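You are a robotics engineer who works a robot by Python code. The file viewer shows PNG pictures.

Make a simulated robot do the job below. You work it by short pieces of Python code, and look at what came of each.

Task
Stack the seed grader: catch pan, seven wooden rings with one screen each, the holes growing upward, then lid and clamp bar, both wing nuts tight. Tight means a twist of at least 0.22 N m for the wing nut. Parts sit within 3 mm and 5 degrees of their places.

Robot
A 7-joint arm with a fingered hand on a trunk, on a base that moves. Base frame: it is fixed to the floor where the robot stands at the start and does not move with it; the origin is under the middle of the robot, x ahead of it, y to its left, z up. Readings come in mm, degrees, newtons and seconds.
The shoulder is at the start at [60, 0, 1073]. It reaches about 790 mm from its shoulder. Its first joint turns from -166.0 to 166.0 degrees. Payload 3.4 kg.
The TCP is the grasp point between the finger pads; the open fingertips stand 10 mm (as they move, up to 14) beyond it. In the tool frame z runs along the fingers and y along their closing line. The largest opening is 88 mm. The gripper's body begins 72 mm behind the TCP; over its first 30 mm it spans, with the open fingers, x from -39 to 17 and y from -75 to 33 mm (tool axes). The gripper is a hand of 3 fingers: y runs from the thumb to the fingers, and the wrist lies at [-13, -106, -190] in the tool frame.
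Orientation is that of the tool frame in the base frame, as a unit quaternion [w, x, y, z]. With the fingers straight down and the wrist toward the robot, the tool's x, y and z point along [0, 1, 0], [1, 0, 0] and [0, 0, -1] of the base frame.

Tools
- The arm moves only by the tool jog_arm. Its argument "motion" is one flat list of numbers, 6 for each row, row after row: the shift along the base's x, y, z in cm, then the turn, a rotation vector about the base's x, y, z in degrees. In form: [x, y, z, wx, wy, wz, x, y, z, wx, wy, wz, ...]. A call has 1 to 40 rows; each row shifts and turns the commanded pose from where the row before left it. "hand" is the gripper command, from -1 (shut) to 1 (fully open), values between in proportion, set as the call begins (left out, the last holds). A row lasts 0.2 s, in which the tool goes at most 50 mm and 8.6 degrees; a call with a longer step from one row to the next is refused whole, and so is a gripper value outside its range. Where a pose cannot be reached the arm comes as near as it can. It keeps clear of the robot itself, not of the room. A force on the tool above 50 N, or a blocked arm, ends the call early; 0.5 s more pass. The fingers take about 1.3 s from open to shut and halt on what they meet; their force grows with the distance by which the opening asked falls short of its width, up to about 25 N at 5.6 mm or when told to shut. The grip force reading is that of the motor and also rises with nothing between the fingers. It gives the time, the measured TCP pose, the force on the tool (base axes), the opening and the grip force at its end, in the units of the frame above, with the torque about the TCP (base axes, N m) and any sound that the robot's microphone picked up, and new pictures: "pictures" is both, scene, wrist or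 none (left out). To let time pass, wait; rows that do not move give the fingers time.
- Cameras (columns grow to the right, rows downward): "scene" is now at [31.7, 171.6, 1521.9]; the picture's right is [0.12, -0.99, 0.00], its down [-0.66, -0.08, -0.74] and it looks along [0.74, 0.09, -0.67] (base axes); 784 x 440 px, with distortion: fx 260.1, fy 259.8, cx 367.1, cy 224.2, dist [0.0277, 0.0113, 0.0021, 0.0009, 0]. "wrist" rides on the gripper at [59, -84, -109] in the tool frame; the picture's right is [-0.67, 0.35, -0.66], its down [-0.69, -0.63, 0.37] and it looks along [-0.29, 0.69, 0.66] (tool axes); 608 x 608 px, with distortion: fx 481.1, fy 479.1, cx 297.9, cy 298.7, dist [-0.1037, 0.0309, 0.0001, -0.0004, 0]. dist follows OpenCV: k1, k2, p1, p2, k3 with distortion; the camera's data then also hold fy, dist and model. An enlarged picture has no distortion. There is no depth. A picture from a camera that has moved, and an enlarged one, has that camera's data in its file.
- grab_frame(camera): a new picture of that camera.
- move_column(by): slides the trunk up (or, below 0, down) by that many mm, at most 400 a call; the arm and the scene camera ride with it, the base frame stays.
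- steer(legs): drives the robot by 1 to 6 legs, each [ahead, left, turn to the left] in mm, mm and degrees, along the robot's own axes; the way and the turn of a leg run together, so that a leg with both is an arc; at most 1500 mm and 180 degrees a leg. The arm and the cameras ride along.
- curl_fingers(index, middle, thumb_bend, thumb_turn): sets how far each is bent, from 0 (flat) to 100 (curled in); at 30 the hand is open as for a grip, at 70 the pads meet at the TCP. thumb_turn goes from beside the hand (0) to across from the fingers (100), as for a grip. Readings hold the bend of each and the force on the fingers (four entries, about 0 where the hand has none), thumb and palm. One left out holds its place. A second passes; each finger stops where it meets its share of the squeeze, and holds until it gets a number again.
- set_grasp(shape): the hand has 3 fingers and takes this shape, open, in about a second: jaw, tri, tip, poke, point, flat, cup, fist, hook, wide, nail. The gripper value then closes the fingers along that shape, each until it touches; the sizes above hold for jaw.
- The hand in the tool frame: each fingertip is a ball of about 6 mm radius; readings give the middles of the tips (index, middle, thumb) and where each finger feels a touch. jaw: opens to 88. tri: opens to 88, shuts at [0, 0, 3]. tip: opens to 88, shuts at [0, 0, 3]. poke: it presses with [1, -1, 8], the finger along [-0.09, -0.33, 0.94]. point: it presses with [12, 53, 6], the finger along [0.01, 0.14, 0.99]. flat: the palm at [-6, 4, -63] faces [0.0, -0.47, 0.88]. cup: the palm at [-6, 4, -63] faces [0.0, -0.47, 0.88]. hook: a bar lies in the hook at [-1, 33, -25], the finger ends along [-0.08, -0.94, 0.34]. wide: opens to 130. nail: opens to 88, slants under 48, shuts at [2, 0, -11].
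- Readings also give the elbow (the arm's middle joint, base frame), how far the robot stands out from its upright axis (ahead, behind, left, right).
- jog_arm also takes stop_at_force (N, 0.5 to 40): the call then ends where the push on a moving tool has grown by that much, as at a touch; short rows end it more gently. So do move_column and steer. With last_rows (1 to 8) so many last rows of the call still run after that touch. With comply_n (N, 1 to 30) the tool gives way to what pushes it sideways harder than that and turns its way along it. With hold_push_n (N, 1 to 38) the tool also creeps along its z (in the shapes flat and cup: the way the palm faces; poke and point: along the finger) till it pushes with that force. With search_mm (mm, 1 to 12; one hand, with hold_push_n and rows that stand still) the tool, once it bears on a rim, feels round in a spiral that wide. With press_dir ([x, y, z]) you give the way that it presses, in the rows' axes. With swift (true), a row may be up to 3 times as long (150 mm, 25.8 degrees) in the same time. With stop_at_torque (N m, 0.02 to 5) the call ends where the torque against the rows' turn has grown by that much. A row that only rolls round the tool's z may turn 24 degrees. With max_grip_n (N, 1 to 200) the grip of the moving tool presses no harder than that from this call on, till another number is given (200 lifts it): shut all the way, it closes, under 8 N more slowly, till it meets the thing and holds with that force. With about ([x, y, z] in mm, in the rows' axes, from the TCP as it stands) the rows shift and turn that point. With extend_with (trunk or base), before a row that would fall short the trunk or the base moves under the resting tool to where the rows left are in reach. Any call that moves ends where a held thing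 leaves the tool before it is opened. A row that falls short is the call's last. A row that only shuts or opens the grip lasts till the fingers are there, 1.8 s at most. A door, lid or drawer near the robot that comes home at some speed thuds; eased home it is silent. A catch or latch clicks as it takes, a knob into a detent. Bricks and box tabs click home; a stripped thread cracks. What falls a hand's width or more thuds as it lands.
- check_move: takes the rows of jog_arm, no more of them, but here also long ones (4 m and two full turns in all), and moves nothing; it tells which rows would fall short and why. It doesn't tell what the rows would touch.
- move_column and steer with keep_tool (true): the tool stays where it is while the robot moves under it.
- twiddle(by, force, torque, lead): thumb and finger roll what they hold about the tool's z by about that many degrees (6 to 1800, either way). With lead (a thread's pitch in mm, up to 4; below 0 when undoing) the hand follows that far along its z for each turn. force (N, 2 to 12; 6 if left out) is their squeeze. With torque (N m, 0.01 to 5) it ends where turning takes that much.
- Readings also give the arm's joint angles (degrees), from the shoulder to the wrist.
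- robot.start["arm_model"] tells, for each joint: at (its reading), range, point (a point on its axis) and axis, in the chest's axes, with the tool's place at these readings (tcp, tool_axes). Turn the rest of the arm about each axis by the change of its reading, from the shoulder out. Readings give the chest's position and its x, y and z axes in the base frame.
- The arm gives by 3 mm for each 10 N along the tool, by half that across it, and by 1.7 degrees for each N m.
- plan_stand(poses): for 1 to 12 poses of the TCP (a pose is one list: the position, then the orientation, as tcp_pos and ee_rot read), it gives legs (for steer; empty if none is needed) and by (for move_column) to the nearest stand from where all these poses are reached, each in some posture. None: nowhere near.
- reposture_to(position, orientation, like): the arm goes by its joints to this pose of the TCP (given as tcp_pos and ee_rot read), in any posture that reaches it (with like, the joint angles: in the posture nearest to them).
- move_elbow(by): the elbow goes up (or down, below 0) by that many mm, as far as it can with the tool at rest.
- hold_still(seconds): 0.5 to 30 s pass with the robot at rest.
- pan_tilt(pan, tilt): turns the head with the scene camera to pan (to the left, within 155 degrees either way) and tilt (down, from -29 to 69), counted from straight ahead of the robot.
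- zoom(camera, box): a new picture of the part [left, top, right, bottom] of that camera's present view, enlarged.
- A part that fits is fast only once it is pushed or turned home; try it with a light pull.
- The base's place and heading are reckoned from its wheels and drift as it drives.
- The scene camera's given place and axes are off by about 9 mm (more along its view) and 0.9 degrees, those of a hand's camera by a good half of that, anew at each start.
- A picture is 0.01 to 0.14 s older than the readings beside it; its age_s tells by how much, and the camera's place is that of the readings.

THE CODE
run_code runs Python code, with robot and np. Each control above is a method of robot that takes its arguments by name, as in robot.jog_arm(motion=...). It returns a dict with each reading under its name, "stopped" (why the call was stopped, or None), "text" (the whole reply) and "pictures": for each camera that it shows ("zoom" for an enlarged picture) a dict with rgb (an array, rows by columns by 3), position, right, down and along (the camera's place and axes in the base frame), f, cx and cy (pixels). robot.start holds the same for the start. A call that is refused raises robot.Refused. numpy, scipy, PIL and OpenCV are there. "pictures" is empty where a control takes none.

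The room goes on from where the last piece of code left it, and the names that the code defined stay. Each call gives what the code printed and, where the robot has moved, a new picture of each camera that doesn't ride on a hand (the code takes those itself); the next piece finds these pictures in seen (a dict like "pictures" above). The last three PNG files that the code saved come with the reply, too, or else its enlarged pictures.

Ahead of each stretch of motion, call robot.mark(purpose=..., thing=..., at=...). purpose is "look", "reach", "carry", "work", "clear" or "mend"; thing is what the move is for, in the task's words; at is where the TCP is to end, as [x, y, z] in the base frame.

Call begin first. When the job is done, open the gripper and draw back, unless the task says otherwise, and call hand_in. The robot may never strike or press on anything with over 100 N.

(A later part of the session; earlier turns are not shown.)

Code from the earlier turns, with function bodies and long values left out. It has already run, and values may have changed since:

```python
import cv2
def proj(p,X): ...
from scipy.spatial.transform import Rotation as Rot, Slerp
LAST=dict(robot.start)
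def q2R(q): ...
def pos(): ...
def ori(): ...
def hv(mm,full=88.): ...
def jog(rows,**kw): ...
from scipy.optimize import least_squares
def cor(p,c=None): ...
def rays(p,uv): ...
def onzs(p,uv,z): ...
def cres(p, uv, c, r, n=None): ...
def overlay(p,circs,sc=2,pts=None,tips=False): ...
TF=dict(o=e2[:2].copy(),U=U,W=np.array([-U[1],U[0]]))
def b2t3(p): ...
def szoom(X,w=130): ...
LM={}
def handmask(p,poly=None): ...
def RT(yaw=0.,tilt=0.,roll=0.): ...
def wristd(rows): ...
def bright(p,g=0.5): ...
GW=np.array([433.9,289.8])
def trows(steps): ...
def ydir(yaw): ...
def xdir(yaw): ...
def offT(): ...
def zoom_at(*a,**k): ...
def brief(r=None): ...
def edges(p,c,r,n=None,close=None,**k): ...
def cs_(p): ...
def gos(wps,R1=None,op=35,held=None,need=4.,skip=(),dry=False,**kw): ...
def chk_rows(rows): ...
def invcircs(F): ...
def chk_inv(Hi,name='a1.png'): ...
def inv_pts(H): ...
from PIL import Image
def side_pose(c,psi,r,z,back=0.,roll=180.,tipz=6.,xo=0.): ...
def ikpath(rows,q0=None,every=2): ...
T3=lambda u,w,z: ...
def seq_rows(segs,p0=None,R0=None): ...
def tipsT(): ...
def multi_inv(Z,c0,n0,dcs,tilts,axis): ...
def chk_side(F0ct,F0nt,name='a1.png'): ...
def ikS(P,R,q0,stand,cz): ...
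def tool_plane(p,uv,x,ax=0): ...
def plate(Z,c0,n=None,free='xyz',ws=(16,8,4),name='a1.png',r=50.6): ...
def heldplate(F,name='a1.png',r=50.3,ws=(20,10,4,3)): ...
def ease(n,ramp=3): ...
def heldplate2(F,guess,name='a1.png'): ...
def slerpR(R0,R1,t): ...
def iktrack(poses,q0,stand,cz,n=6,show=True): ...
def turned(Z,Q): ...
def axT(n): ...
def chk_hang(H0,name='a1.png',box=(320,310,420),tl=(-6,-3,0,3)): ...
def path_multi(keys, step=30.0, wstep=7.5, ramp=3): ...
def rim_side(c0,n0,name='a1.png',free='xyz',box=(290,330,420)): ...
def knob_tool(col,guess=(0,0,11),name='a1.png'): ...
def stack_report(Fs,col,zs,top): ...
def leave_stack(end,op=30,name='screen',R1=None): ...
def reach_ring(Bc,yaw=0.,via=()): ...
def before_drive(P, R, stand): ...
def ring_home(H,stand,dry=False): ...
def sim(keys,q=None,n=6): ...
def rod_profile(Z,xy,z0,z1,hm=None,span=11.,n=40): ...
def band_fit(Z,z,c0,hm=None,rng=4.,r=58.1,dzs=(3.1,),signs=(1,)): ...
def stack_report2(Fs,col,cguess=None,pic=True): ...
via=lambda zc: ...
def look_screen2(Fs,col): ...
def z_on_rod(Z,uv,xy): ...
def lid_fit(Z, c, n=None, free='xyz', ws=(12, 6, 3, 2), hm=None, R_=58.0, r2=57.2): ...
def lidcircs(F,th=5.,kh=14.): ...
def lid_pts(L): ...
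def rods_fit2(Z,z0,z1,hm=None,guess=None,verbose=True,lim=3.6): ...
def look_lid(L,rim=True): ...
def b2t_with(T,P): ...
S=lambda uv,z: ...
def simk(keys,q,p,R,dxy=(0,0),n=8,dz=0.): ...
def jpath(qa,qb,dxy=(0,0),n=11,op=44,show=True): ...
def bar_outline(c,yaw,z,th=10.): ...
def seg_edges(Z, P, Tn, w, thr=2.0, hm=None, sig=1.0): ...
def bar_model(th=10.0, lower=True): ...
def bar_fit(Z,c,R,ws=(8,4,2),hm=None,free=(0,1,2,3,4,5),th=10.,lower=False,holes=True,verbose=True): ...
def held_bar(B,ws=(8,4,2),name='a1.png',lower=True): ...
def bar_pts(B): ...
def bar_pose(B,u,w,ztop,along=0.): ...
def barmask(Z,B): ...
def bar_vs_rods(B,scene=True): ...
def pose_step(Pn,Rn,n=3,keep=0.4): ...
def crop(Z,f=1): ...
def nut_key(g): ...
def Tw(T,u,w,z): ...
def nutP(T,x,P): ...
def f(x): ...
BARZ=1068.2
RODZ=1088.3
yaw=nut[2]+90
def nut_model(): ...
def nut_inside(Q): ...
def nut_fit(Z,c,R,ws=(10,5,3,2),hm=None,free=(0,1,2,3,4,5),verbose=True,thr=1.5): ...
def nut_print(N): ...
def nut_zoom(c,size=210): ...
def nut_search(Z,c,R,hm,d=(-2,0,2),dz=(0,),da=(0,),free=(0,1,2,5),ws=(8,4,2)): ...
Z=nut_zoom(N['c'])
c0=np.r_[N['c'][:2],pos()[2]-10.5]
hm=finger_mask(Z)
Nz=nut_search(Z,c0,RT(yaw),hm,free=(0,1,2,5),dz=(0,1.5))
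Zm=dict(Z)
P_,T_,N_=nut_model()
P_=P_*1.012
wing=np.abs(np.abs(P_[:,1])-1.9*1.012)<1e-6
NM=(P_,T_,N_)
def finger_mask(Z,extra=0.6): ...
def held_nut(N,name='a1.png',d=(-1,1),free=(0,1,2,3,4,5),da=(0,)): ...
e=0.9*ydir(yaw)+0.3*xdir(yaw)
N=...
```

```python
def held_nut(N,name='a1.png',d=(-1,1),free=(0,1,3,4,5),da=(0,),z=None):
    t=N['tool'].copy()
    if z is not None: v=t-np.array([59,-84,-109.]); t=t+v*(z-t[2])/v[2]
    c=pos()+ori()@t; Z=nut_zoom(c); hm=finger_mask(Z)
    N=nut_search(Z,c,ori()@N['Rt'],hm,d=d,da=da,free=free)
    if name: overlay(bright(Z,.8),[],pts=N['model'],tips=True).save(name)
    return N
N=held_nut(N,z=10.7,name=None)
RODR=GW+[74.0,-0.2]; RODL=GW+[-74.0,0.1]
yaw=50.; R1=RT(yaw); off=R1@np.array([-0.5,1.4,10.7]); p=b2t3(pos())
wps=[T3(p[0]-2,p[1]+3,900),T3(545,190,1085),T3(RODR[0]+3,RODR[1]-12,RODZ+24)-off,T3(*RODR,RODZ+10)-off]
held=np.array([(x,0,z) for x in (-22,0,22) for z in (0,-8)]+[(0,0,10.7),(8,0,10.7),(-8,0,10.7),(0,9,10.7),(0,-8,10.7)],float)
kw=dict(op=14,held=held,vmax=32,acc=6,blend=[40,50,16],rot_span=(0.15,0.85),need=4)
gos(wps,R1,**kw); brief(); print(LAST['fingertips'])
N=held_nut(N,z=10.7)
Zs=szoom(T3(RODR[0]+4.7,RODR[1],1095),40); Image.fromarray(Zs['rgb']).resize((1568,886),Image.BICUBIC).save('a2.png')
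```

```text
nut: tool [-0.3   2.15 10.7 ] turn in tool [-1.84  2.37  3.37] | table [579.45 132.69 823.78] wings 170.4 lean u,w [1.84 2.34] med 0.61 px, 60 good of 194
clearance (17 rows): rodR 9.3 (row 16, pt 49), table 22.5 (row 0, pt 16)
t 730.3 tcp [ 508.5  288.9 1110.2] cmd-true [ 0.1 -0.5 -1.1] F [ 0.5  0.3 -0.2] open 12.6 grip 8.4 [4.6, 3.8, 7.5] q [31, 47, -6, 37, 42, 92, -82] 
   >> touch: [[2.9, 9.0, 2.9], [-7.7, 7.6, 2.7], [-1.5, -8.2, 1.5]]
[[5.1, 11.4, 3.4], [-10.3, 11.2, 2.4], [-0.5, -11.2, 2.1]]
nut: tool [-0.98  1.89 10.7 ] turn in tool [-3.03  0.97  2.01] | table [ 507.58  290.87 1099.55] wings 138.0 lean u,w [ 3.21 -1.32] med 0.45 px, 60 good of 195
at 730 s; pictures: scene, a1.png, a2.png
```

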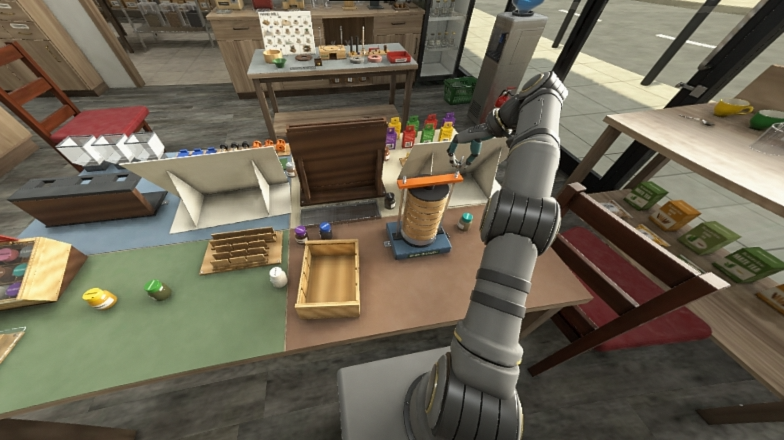

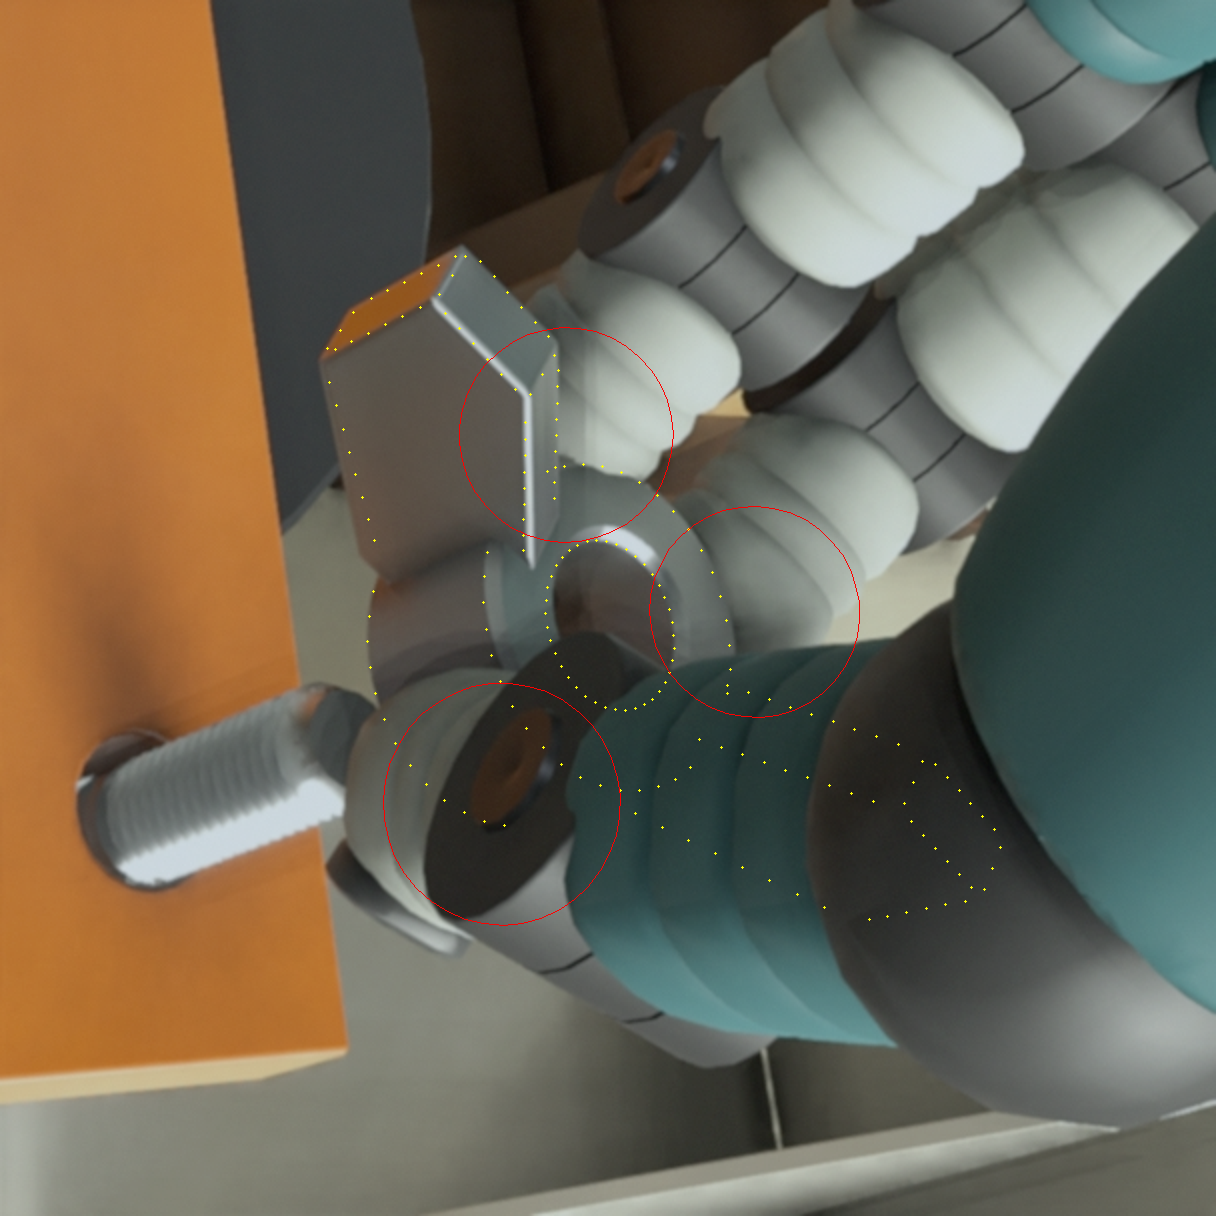

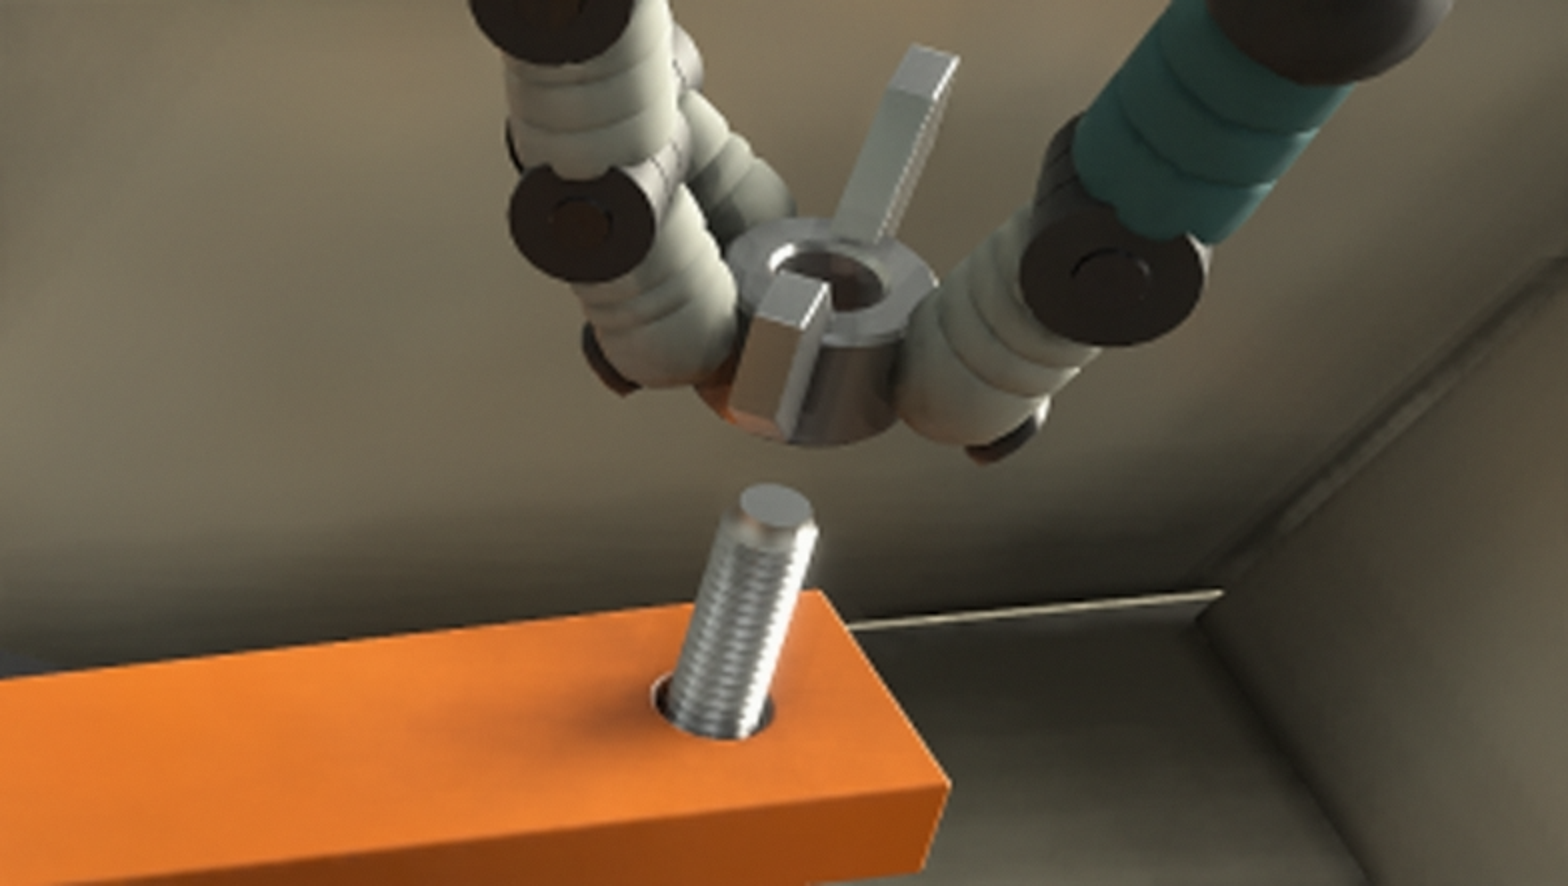

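```python
def anchored(Z,uv,X):
    # camera shifted sideways so that pixel uv looks at X
    pc=dict(cs_(Z)); o,d=rays(pc,np.array([uv],float)); d=d[0]/np.linalg.norm(d[0]); v=X-o; sh=v-(v@d)*d
    return sh
def shifted(Z,sh):
    q=dict(Z); q['_sh']=sh; return q
def tip_fit(Z,X,hm=None,r=2.9,ws=(14,7,3,2),dw=True):
    X=X.copy()
    for w in ws:
        o=edges(Z,X,r,w=w,N=60,thr=1.5)
        if hm is not None: o=o[~hm[o[:,1].astype(int),o[:,0].astype(int)]]
        s=least_squares(lambda y:cres(Z,o,np.r_[y,X[2]],r),X[:2],loss='cauchy',f_scale=0.1); X[:2]=s.x
    return X,o
Zw=N['Z']
Xs,os_=tip_fit(Zs,onzs(cor(Zs),np.array([[777,508.]])/2-.25,RODZ)[0],ws=(3,2)); Xw,ow=tip_fit(Zw,onzs(cor(Zw),np.array([[349,738.]])/2-.25,RODZ)[0],hm=finger_mask(Zw),ws=(5,3,2))
print(b2t3(Xs),b2t3(Xw))
Zf=zoom_at('wrist',303,303,604); Bq=bar_fit(Zf,T3(*GW,BARZ),RT(0),ws=(10,5,3,2),hm=handmask(Zf),free=(0,1,2,5),holes=False)
def rodlines(Z,X,z0=-20,z1=-2.2):
    d=X[:2]-cor(Z)['position'][:2]; d/=np.linalg.norm(d); t=np.array([-d[1],d[0],0]); return proj(cor(Z),[X+s*4*t+[0,0,z] for s in (-1,1) for z in np.linspace(z0,z1,12)])
overlay(bright(Zw,.8),[(Xw,2.9),(Xw-[0,0,2.1],4.),(Xw-[0,0,20.1],4.)],pts=np.r_[ow,rodlines(Zw,Xw)]).save('a1.png')
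overlay(Zs,[(Xs,2.9),(Xs-[0,0,2.1],4.),(Xs-[0,0,20.1],4.)],pts=np.r_[os_,rodlines(Zs,Xs)]).save('a2.png')
```

```text
[ 512.69  289.36 1088.3 ] [ 509.07  289.09 1088.3 ]
bar: tool [48.12 56.7  43.11] turn in tool [ 0.18 -0.24 49.9 ] | table [ 433.88  288.57 1067.49] along -179.92 lean u,w [0. 0.] th 10.0 med 0.03 px inl 0.99 N 102
at 730 s; pictures: a1.png, a2.png
```

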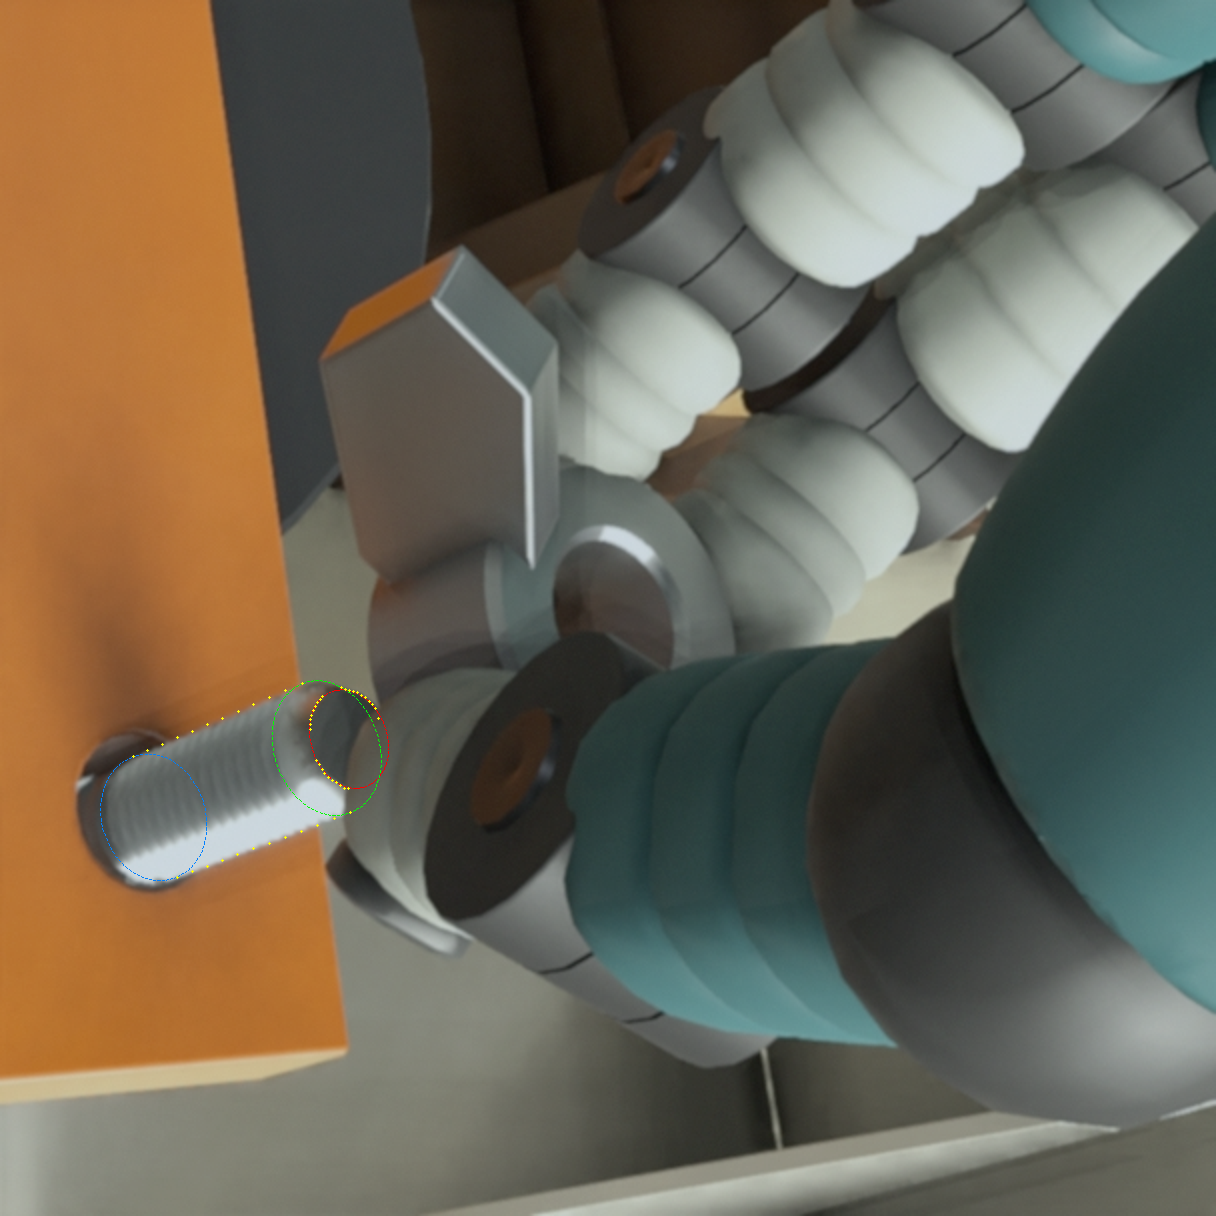

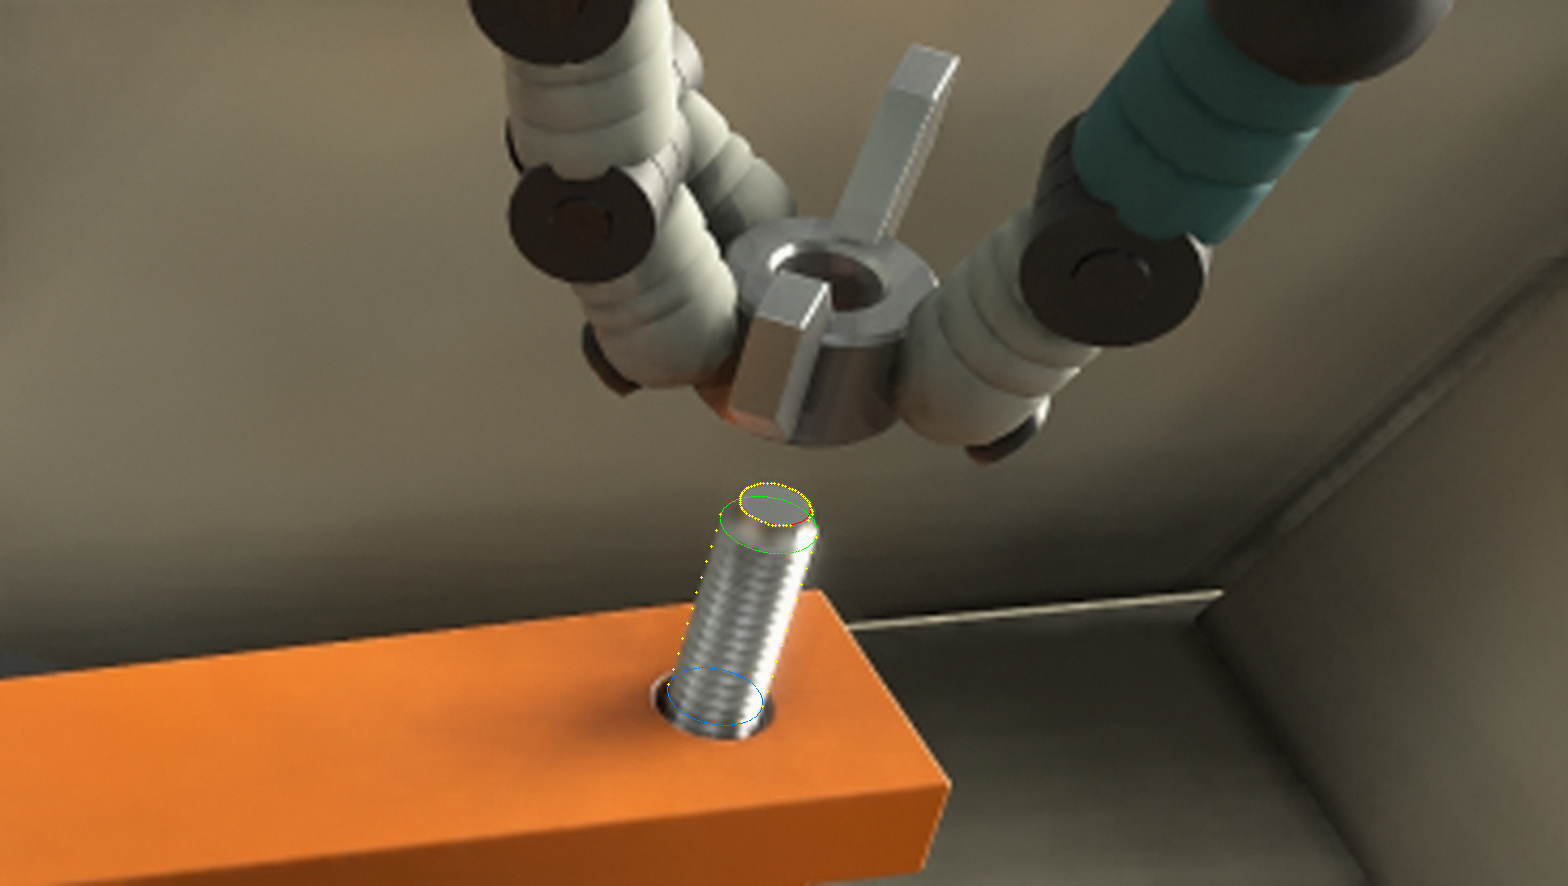

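```python
def moved_cam(Z,sh):
    q=dict(cor(Z)); q['position']=q['position']+sh; return q
def nut_fit2(views,c,R,ws=(1,.5,.3,.2),free=(0,1,2,3,4,5),thr=1.5):
    # views: (picture, mask); ws in mm
    x=np.zeros(6); free=list(free); P0,T0,N0=NM
    def pose(x): return c+x[:3],R@Rot.from_rotvec(x[3:],degrees=True).as_matrix()
    for w in ws:
        cc,Rr=pose(x); obs=[]
        for Z,hm in views:
            pc=cor(Z); sc=pc['f']/np.linalg.norm(pc['position']-cc); v=Rr.T@(pc['position']-cc)-P0; v/=np.linalg.norm(v,axis=1)[:,None]
            vis=((N0*v[:,None]).sum(2).max(1)>0.08)&~nut_inside(P0[:,None]/1.012+v[:,None]*np.arange(0.7,45,0.5)[None,:,None]).any(1)
            P,T=P0[vis],T0[vis]; E=seg_edges(Z,cc+P@Rr.T,T@Rr.T,max(1.6,w*sc),hm=hm,thr=thr); obs.append((pc,P[E[:,4].astype(int)],E,sc,P))
        def f(y):
            v=x.copy(); v[free]=y; a,b=pose(v); return np.concatenate([((proj(pc,a+P@b.T)-E[:,:2])*E[:,2:4]).sum(1)/sc for pc,P,E,sc,_ in obs])
        s=least_squares(f,x[free],loss='cauchy',f_scale=0.12); x[free]=s.x
    cc,Rr=pose(x); a=Rr[:,0]
    return dict(c=cc,R=Rr,tool=ori().T@(cc-pos()),Rt=ori().T@Rr,models=[proj(o[0],cc+o[4]@Rr.T) for o in obs],med=np.median(np.abs(s.fun)),score=int(np.sum(np.abs(s.fun)<0.15)),ang=np.degrees(np.arctan2(-a[:2]@TF['U'],a[:2]@TF['W'])))
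def stereo_nut(N,Zw,Zs_,tip,d=(-.8,.8),name=True):
    best=None; views=[(Zw,finger_mask(Zw)),(Zs_,None)]; c=pos()+ori()@N['tool']; R=ori()@N['Rt']
    for a in d:
        for b in d:
            for z in (-.7,.7):
                F=nut_fit2(views,c+[a,b,z],R)
                if best is None or F['score']>best['score']: best=F
    F=best; n=-F['R'][:,2]; F['off']=b2t3(F['c'])-b2t3(tip)
    print('nut base off the tip',F['off'].round(2),'lean u,w',np.degrees([n[:2]@TF['U'],n[:2]@TF['W']]).round(1),'wings %.1f'%F['ang'],'| tool',F['tool'],Rot.from_matrix(F['Rt']).as_rotvec(degrees=True).round(1),'med %.2f mm, good %d'%(F['med'],F['score']))
    if name:
        A=overlay(bright(Zw,.8),[],pts=F['models'][0]).resize((886,886)); Bi=overlay(Zs_,[],pts=F['models'][1]).crop((400,0,1200,886)); W_=Image.new('RGB',(1686,886)); W_.paste(A,(0,0)); W_.paste(Bi,(886,0)); W_.save('a1.png')
    return F
zt=Bq['c'][2]+20.1; o=cor(Zw)['position']; tipw=o+(Xw-o)*(zt-o[2])/(Xw[2]-o[2]); print(b2t3(tipw))
XsR=onzs(cor(Zs),np.array([[777,507.]])/2-.25,RODZ)[0]
N=stereo_nut(N,Zw,moved_cam(Zs,tipw-XsR),tipw)
```

```text
[ 508.89  289.68 1087.59]
nut base off the tip [-1.15  1.07 11.88] lean u,w [0.3 0.2] wings 140.2 | tool [-0.99  1.69 10.77] [ 0.2  0.3 -0.2] med 0.08 mm, good 158
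at 730 s; pictures: a1.png
```

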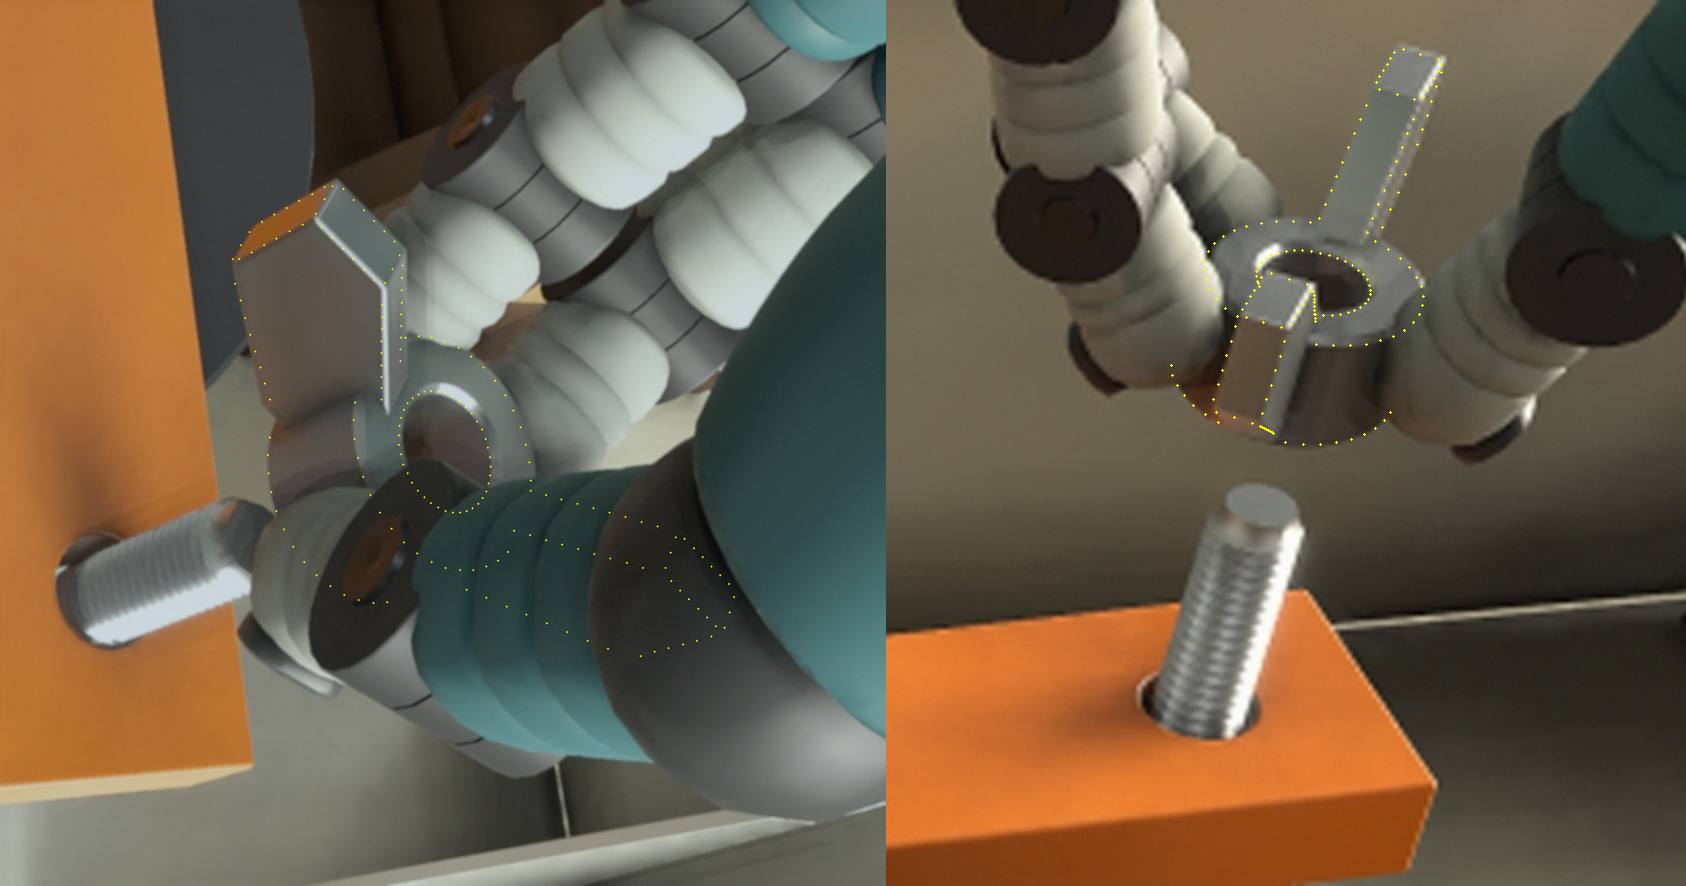

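```python
TIPOFF={'R':Bq['R'].T@(tipw-Bq['c'])}; XS={'R':XsR}; print(TIPOFF)
def measure_nut(N,side,name=True,d=(-.8,.8)):
    Zf=zoom_at('wrist',303,303,604); Bq=bar_fit(Zf,T3(*GW,BARZ),RT(0),ws=(12,6,3,2),hm=handmask(Zf),free=(0,1,2,5),holes=False,verbose=False)
    tip=Bq['c']+Bq['R']@TIPOFF[side]; print('bar',b2t3(Bq['c']),'inl %.2f'%Bq['inl'],'N',len(Bq['pts']))
    Zw=nut_zoom(pos()+ori()@N['tool']); Zs=szoom(XS[side]+[0,0,5],40)
    F=stereo_nut(N,Zw,moved_cam(Zs,tip-XS[side]),tip,name=name,d=d); F['tip']=tip; return F
e=-N['off'][:2]-0.5*offT()[:2]; dz=-(N['off'][2]-1.6)-0.5*offT()[2]
jog(trows([(e[0]*.5,e[1]*.5,dz*.35),(e[0]*.5,e[1]*.5,dz*.35),(0,0,dz*.2),(0,0,dz*.1)]),stop_at_force=2.); brief()
N=measure_nut(N,'R')
```

```text
{'R': array([-75.02,   1.01, -20.1 ])}
t 731.5 tcp [ 509.7  289.2 1099.2] cmd-true [-0.1 -1.5  0.1] F [-0.9  0.3  0.1] open 12.6 grip 8.5 [4.6, 3.8, 7.5] q [31, 46, -6, 40, 42, 90, -84] 
   >> touch: [[3.0, 9.4, 3.4], [-7.5, 8.0, 3.2], [-0.7, -8.2, 2.4]]
bar [ 433.21  289.14 1067.7 ] inl 1.00 N 93
nut base off the tip [1.01 0.99 0.71] lean u,w [0.1 0.3] wings 140.2 | tool [-1.18  1.52 10.74] [ 0.4  0.1 -0.3] med 0.07 mm, good 154
at 732 s; pictures: scene, a1.png
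```

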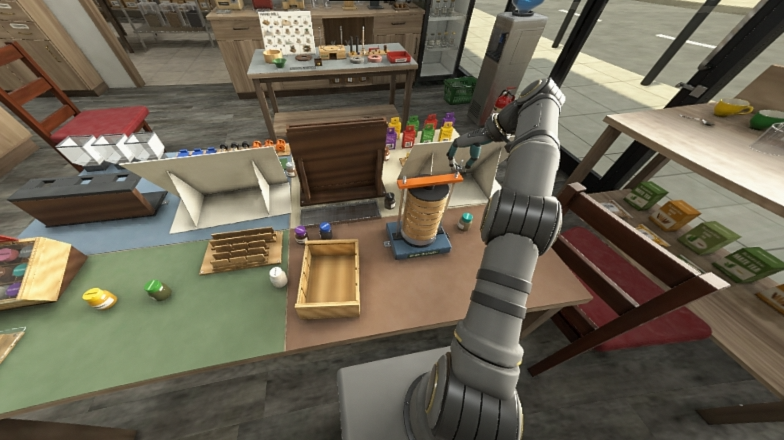

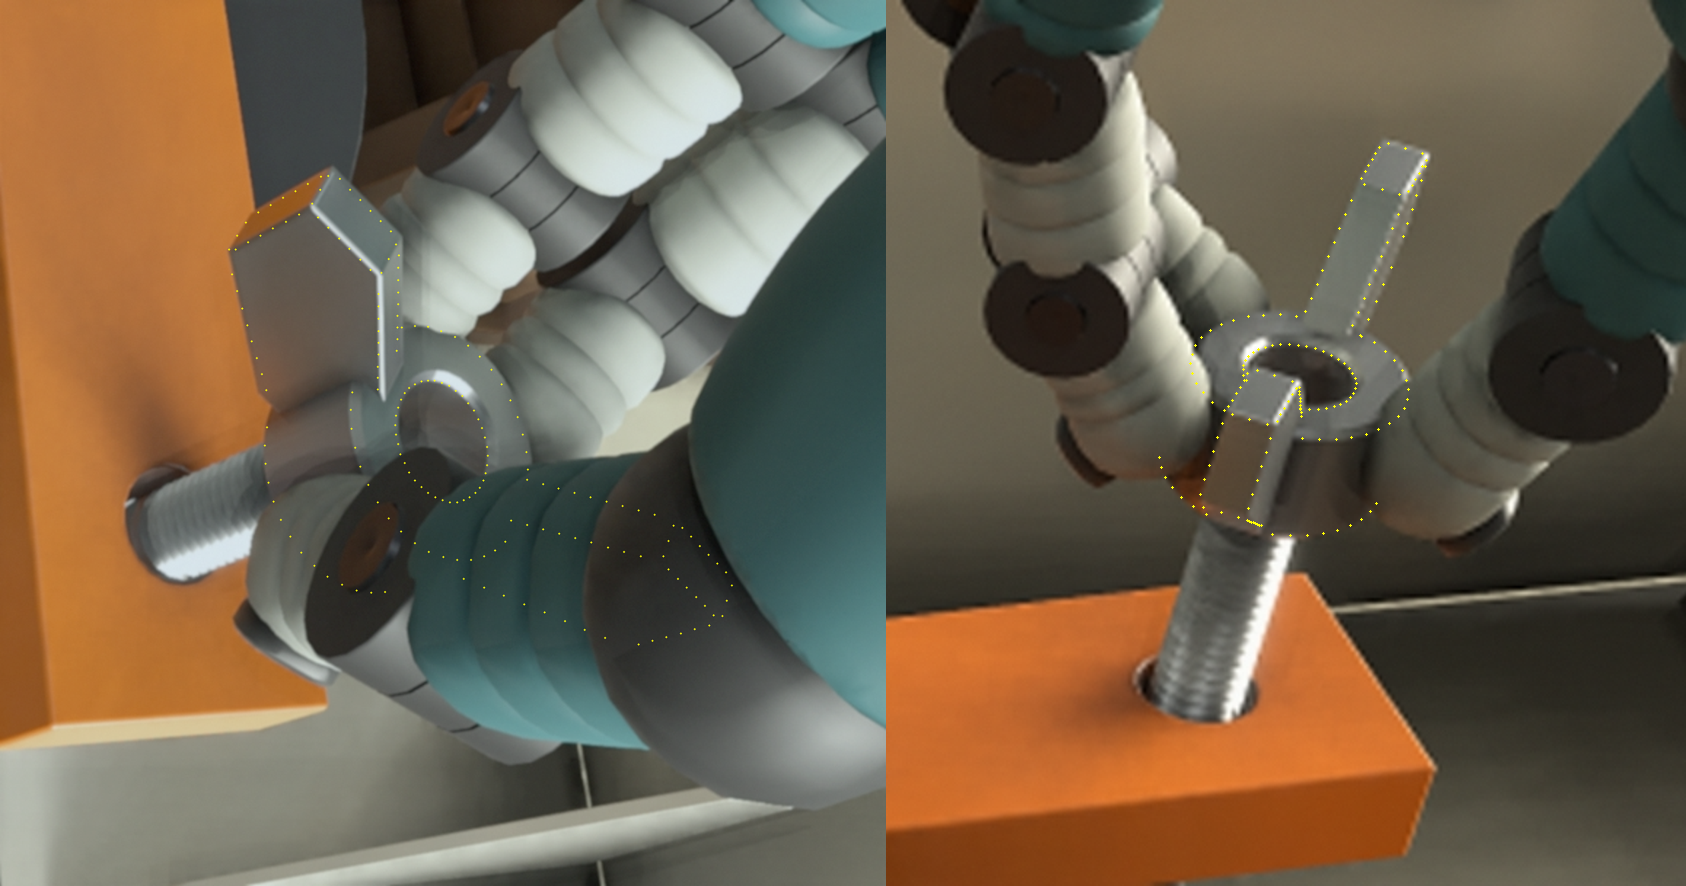

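```python
jog(trows([(-0.7,-0.5,0),(0,0,-0.5)]+[(0,0,-0.9)]*9),stop_at_force=2.5); brief(); print(LAST['fingertips'],LAST['torque'])
N=measure_nut(N,'R')
```

```text
t 734.4 tcp [ 510.2  288.  1089.9] cmd-true [-1.2 -1.   0.8] F [-1.   0.3 -0.3] open 12.5 grip 6.8 [3.5, 3.2, 5.4] q [31, 45, -6, 43, 42, 88, -85] 
   >> touch: [[3.3, 9.2, 2.4], [-6.9, 7.8, 3.2], [-1.3, -7.8, 1.8]]
[[5.1, 11.4, 3.4], [-9.2, 11.6, 2.8], [-0.5, -11.2, 2.1]] [-0.03, -0.03, -0.01]
bar [ 433.8   288.65 1066.96] inl 0.99 N 95
nut base off the tip [ 0.62 -0.27 -7.9 ] lean u,w [-0.9  0.6] wings 140.3 | tool [-0.57  1.41 10.78] [ 1.3 -0.2 -0.4] med 0.08 mm, good 162
at 734 s; pictures: scene, a1.png
```

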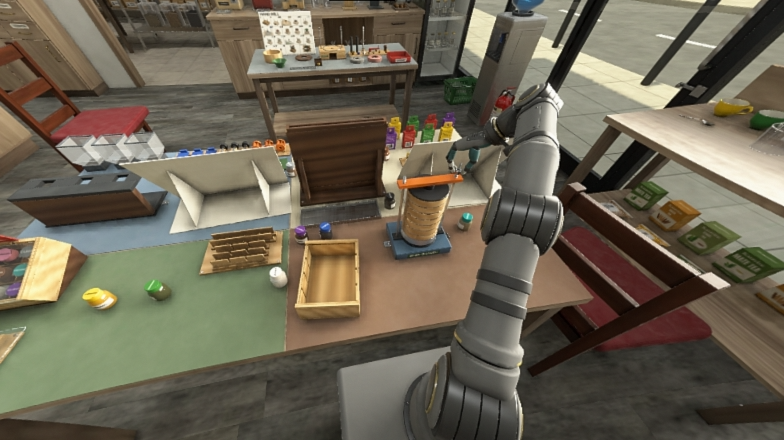

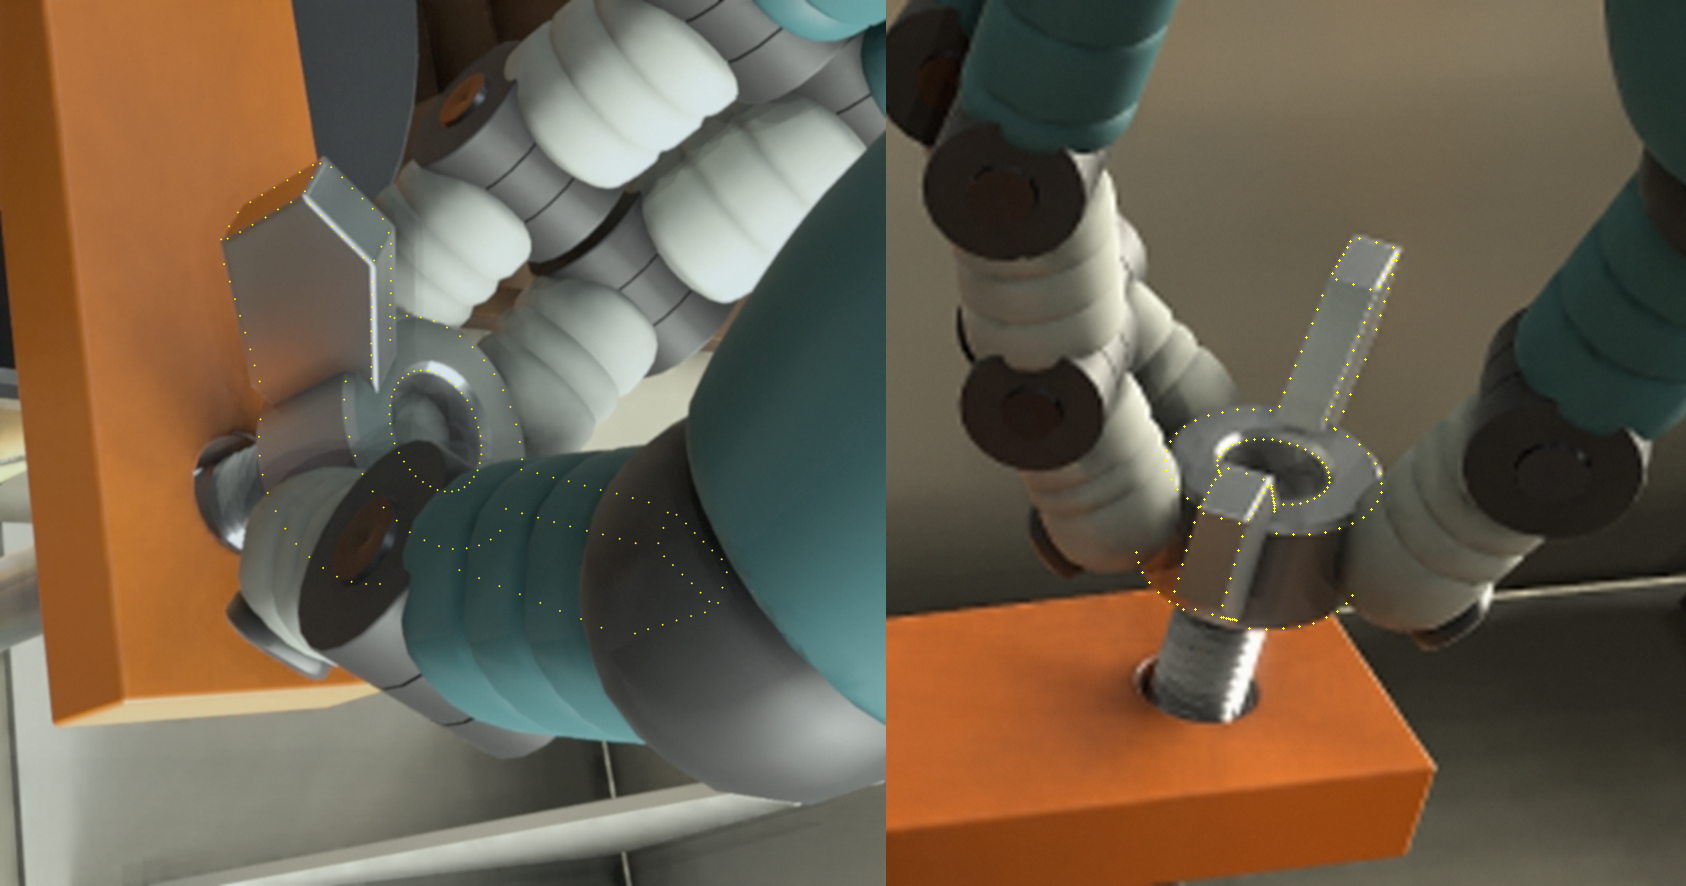

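```python
jog(trows([(-0.2,0.2,-0.9)]+[(0,0,-0.9)]*14),stop_at_force=2.5); brief(); print(LAST['fingertips'],LAST['torque'])
N=measure_nut(N,'R')
```

```text
t 737.3 tcp [ 510.1  288.9 1081.8] cmd-true [-1.5 -1.6  0.5] F [-0.1  1.   0.1] open 12.6 grip 8.8 [4.2, 4.1, 7.4] q [31, 45, -6, 46, 42, 87, -86] | stopped
   >> touch: [[2.5, 8.6, 2.5], [-6.6, 8.0, 3.2], [-0.8, -7.7, 1.8]] / stopped in row 12
[[5.1, 11.4, 3.4], [-9.6, 10.8, 3.4], [-0.5, -11.2, 2.1]] [-0.02, -0.01, -0.02]
bar [ 434.5  289.8 1066.2] inl 1.00 N 92
nut base off the tip [ -0.08   0.02 -14.78] lean u,w [-0.   0.3] wings 139.7 | tool [-0.85  1.56 10.24] [0.5 0.1 0.1] med 0.08 mm, good 153
at 737 s; pictures: scene, a1.png
```

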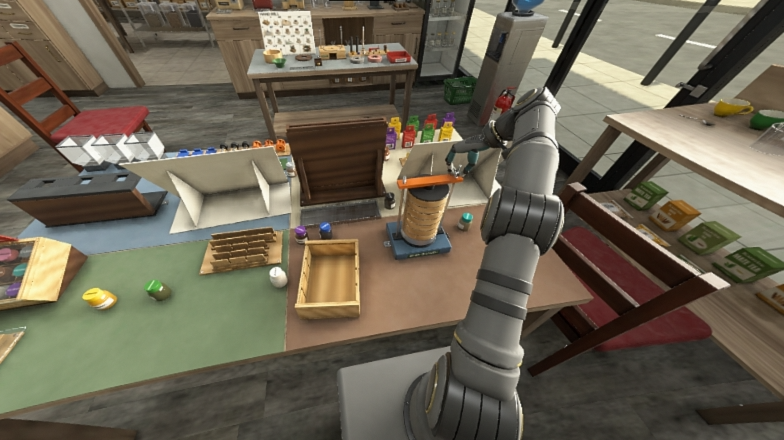

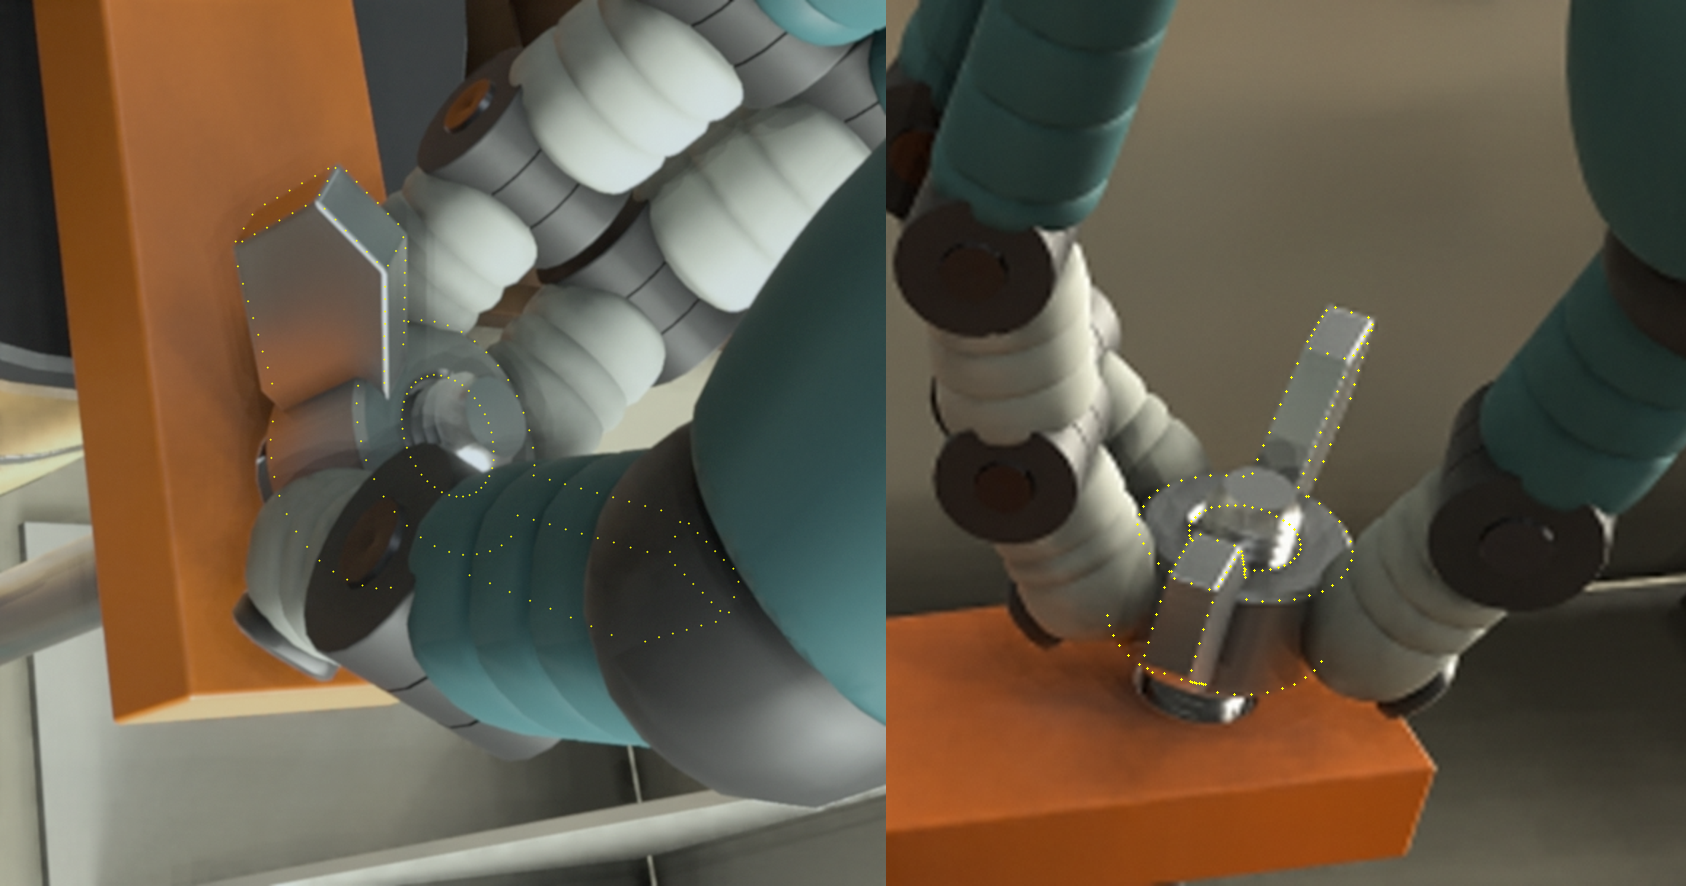

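```python
robot.mark(purpose='work',thing='first wing nut',at=[float(x) for x in pos()])
n=18; rows=np.zeros((n,6)); rows[:,5]=-150/n
print(chk_rows(rows).split('\n')[0]); wd=wristd(rows); print(wd.min(),wd.max())
ab=ori()@np.array([N['tool'][0],N['tool'][1],0.])
assert 'every row' in chk_rows(rows) and wd.max()<566
jog(rows,about=[float(x) for x in ab],hold_push_n=2.,stop_at_torque=0.15); brief(); print(LAST['fingertips'],LAST['torque'])
Zs=szoom(XS['R']+[0,0,-5],40); Image.fromarray(Zs['rgb']).resize((1568,886),Image.BICUBIC).save('a2.png')
Zw=nut_zoom(pos()+ori()@N['tool']); Image.fromarray(Zw['rgb']).resize((1216,1216),Image.BICUBIC).save('a1.png')
```

```text
every row is in reach
464.0 542.0
t 741.5 tcp [ 508.   291.  1081.1] cmd-true [-1.3 -0.8 -0.3] F [2.6 3.6 0.3] open 13.3 grip 9.1 [8.0, 5.3, 7.3] q [-14, 49, -52, 52, 0, 82, 78] 
   >> touch: [[2.8, 8.7, 2.7], [-5.4, 8.9, 3.9], [0.5, -7.4, 2.4]]
[[5.1, 11.4, 3.4], [-8.9, 12.7, 2.3], [0.7, -11.2, 2.7]] [0.04, -0.01, 0.04]
at 741 s; pictures: scene, a2.png, a1.png
```

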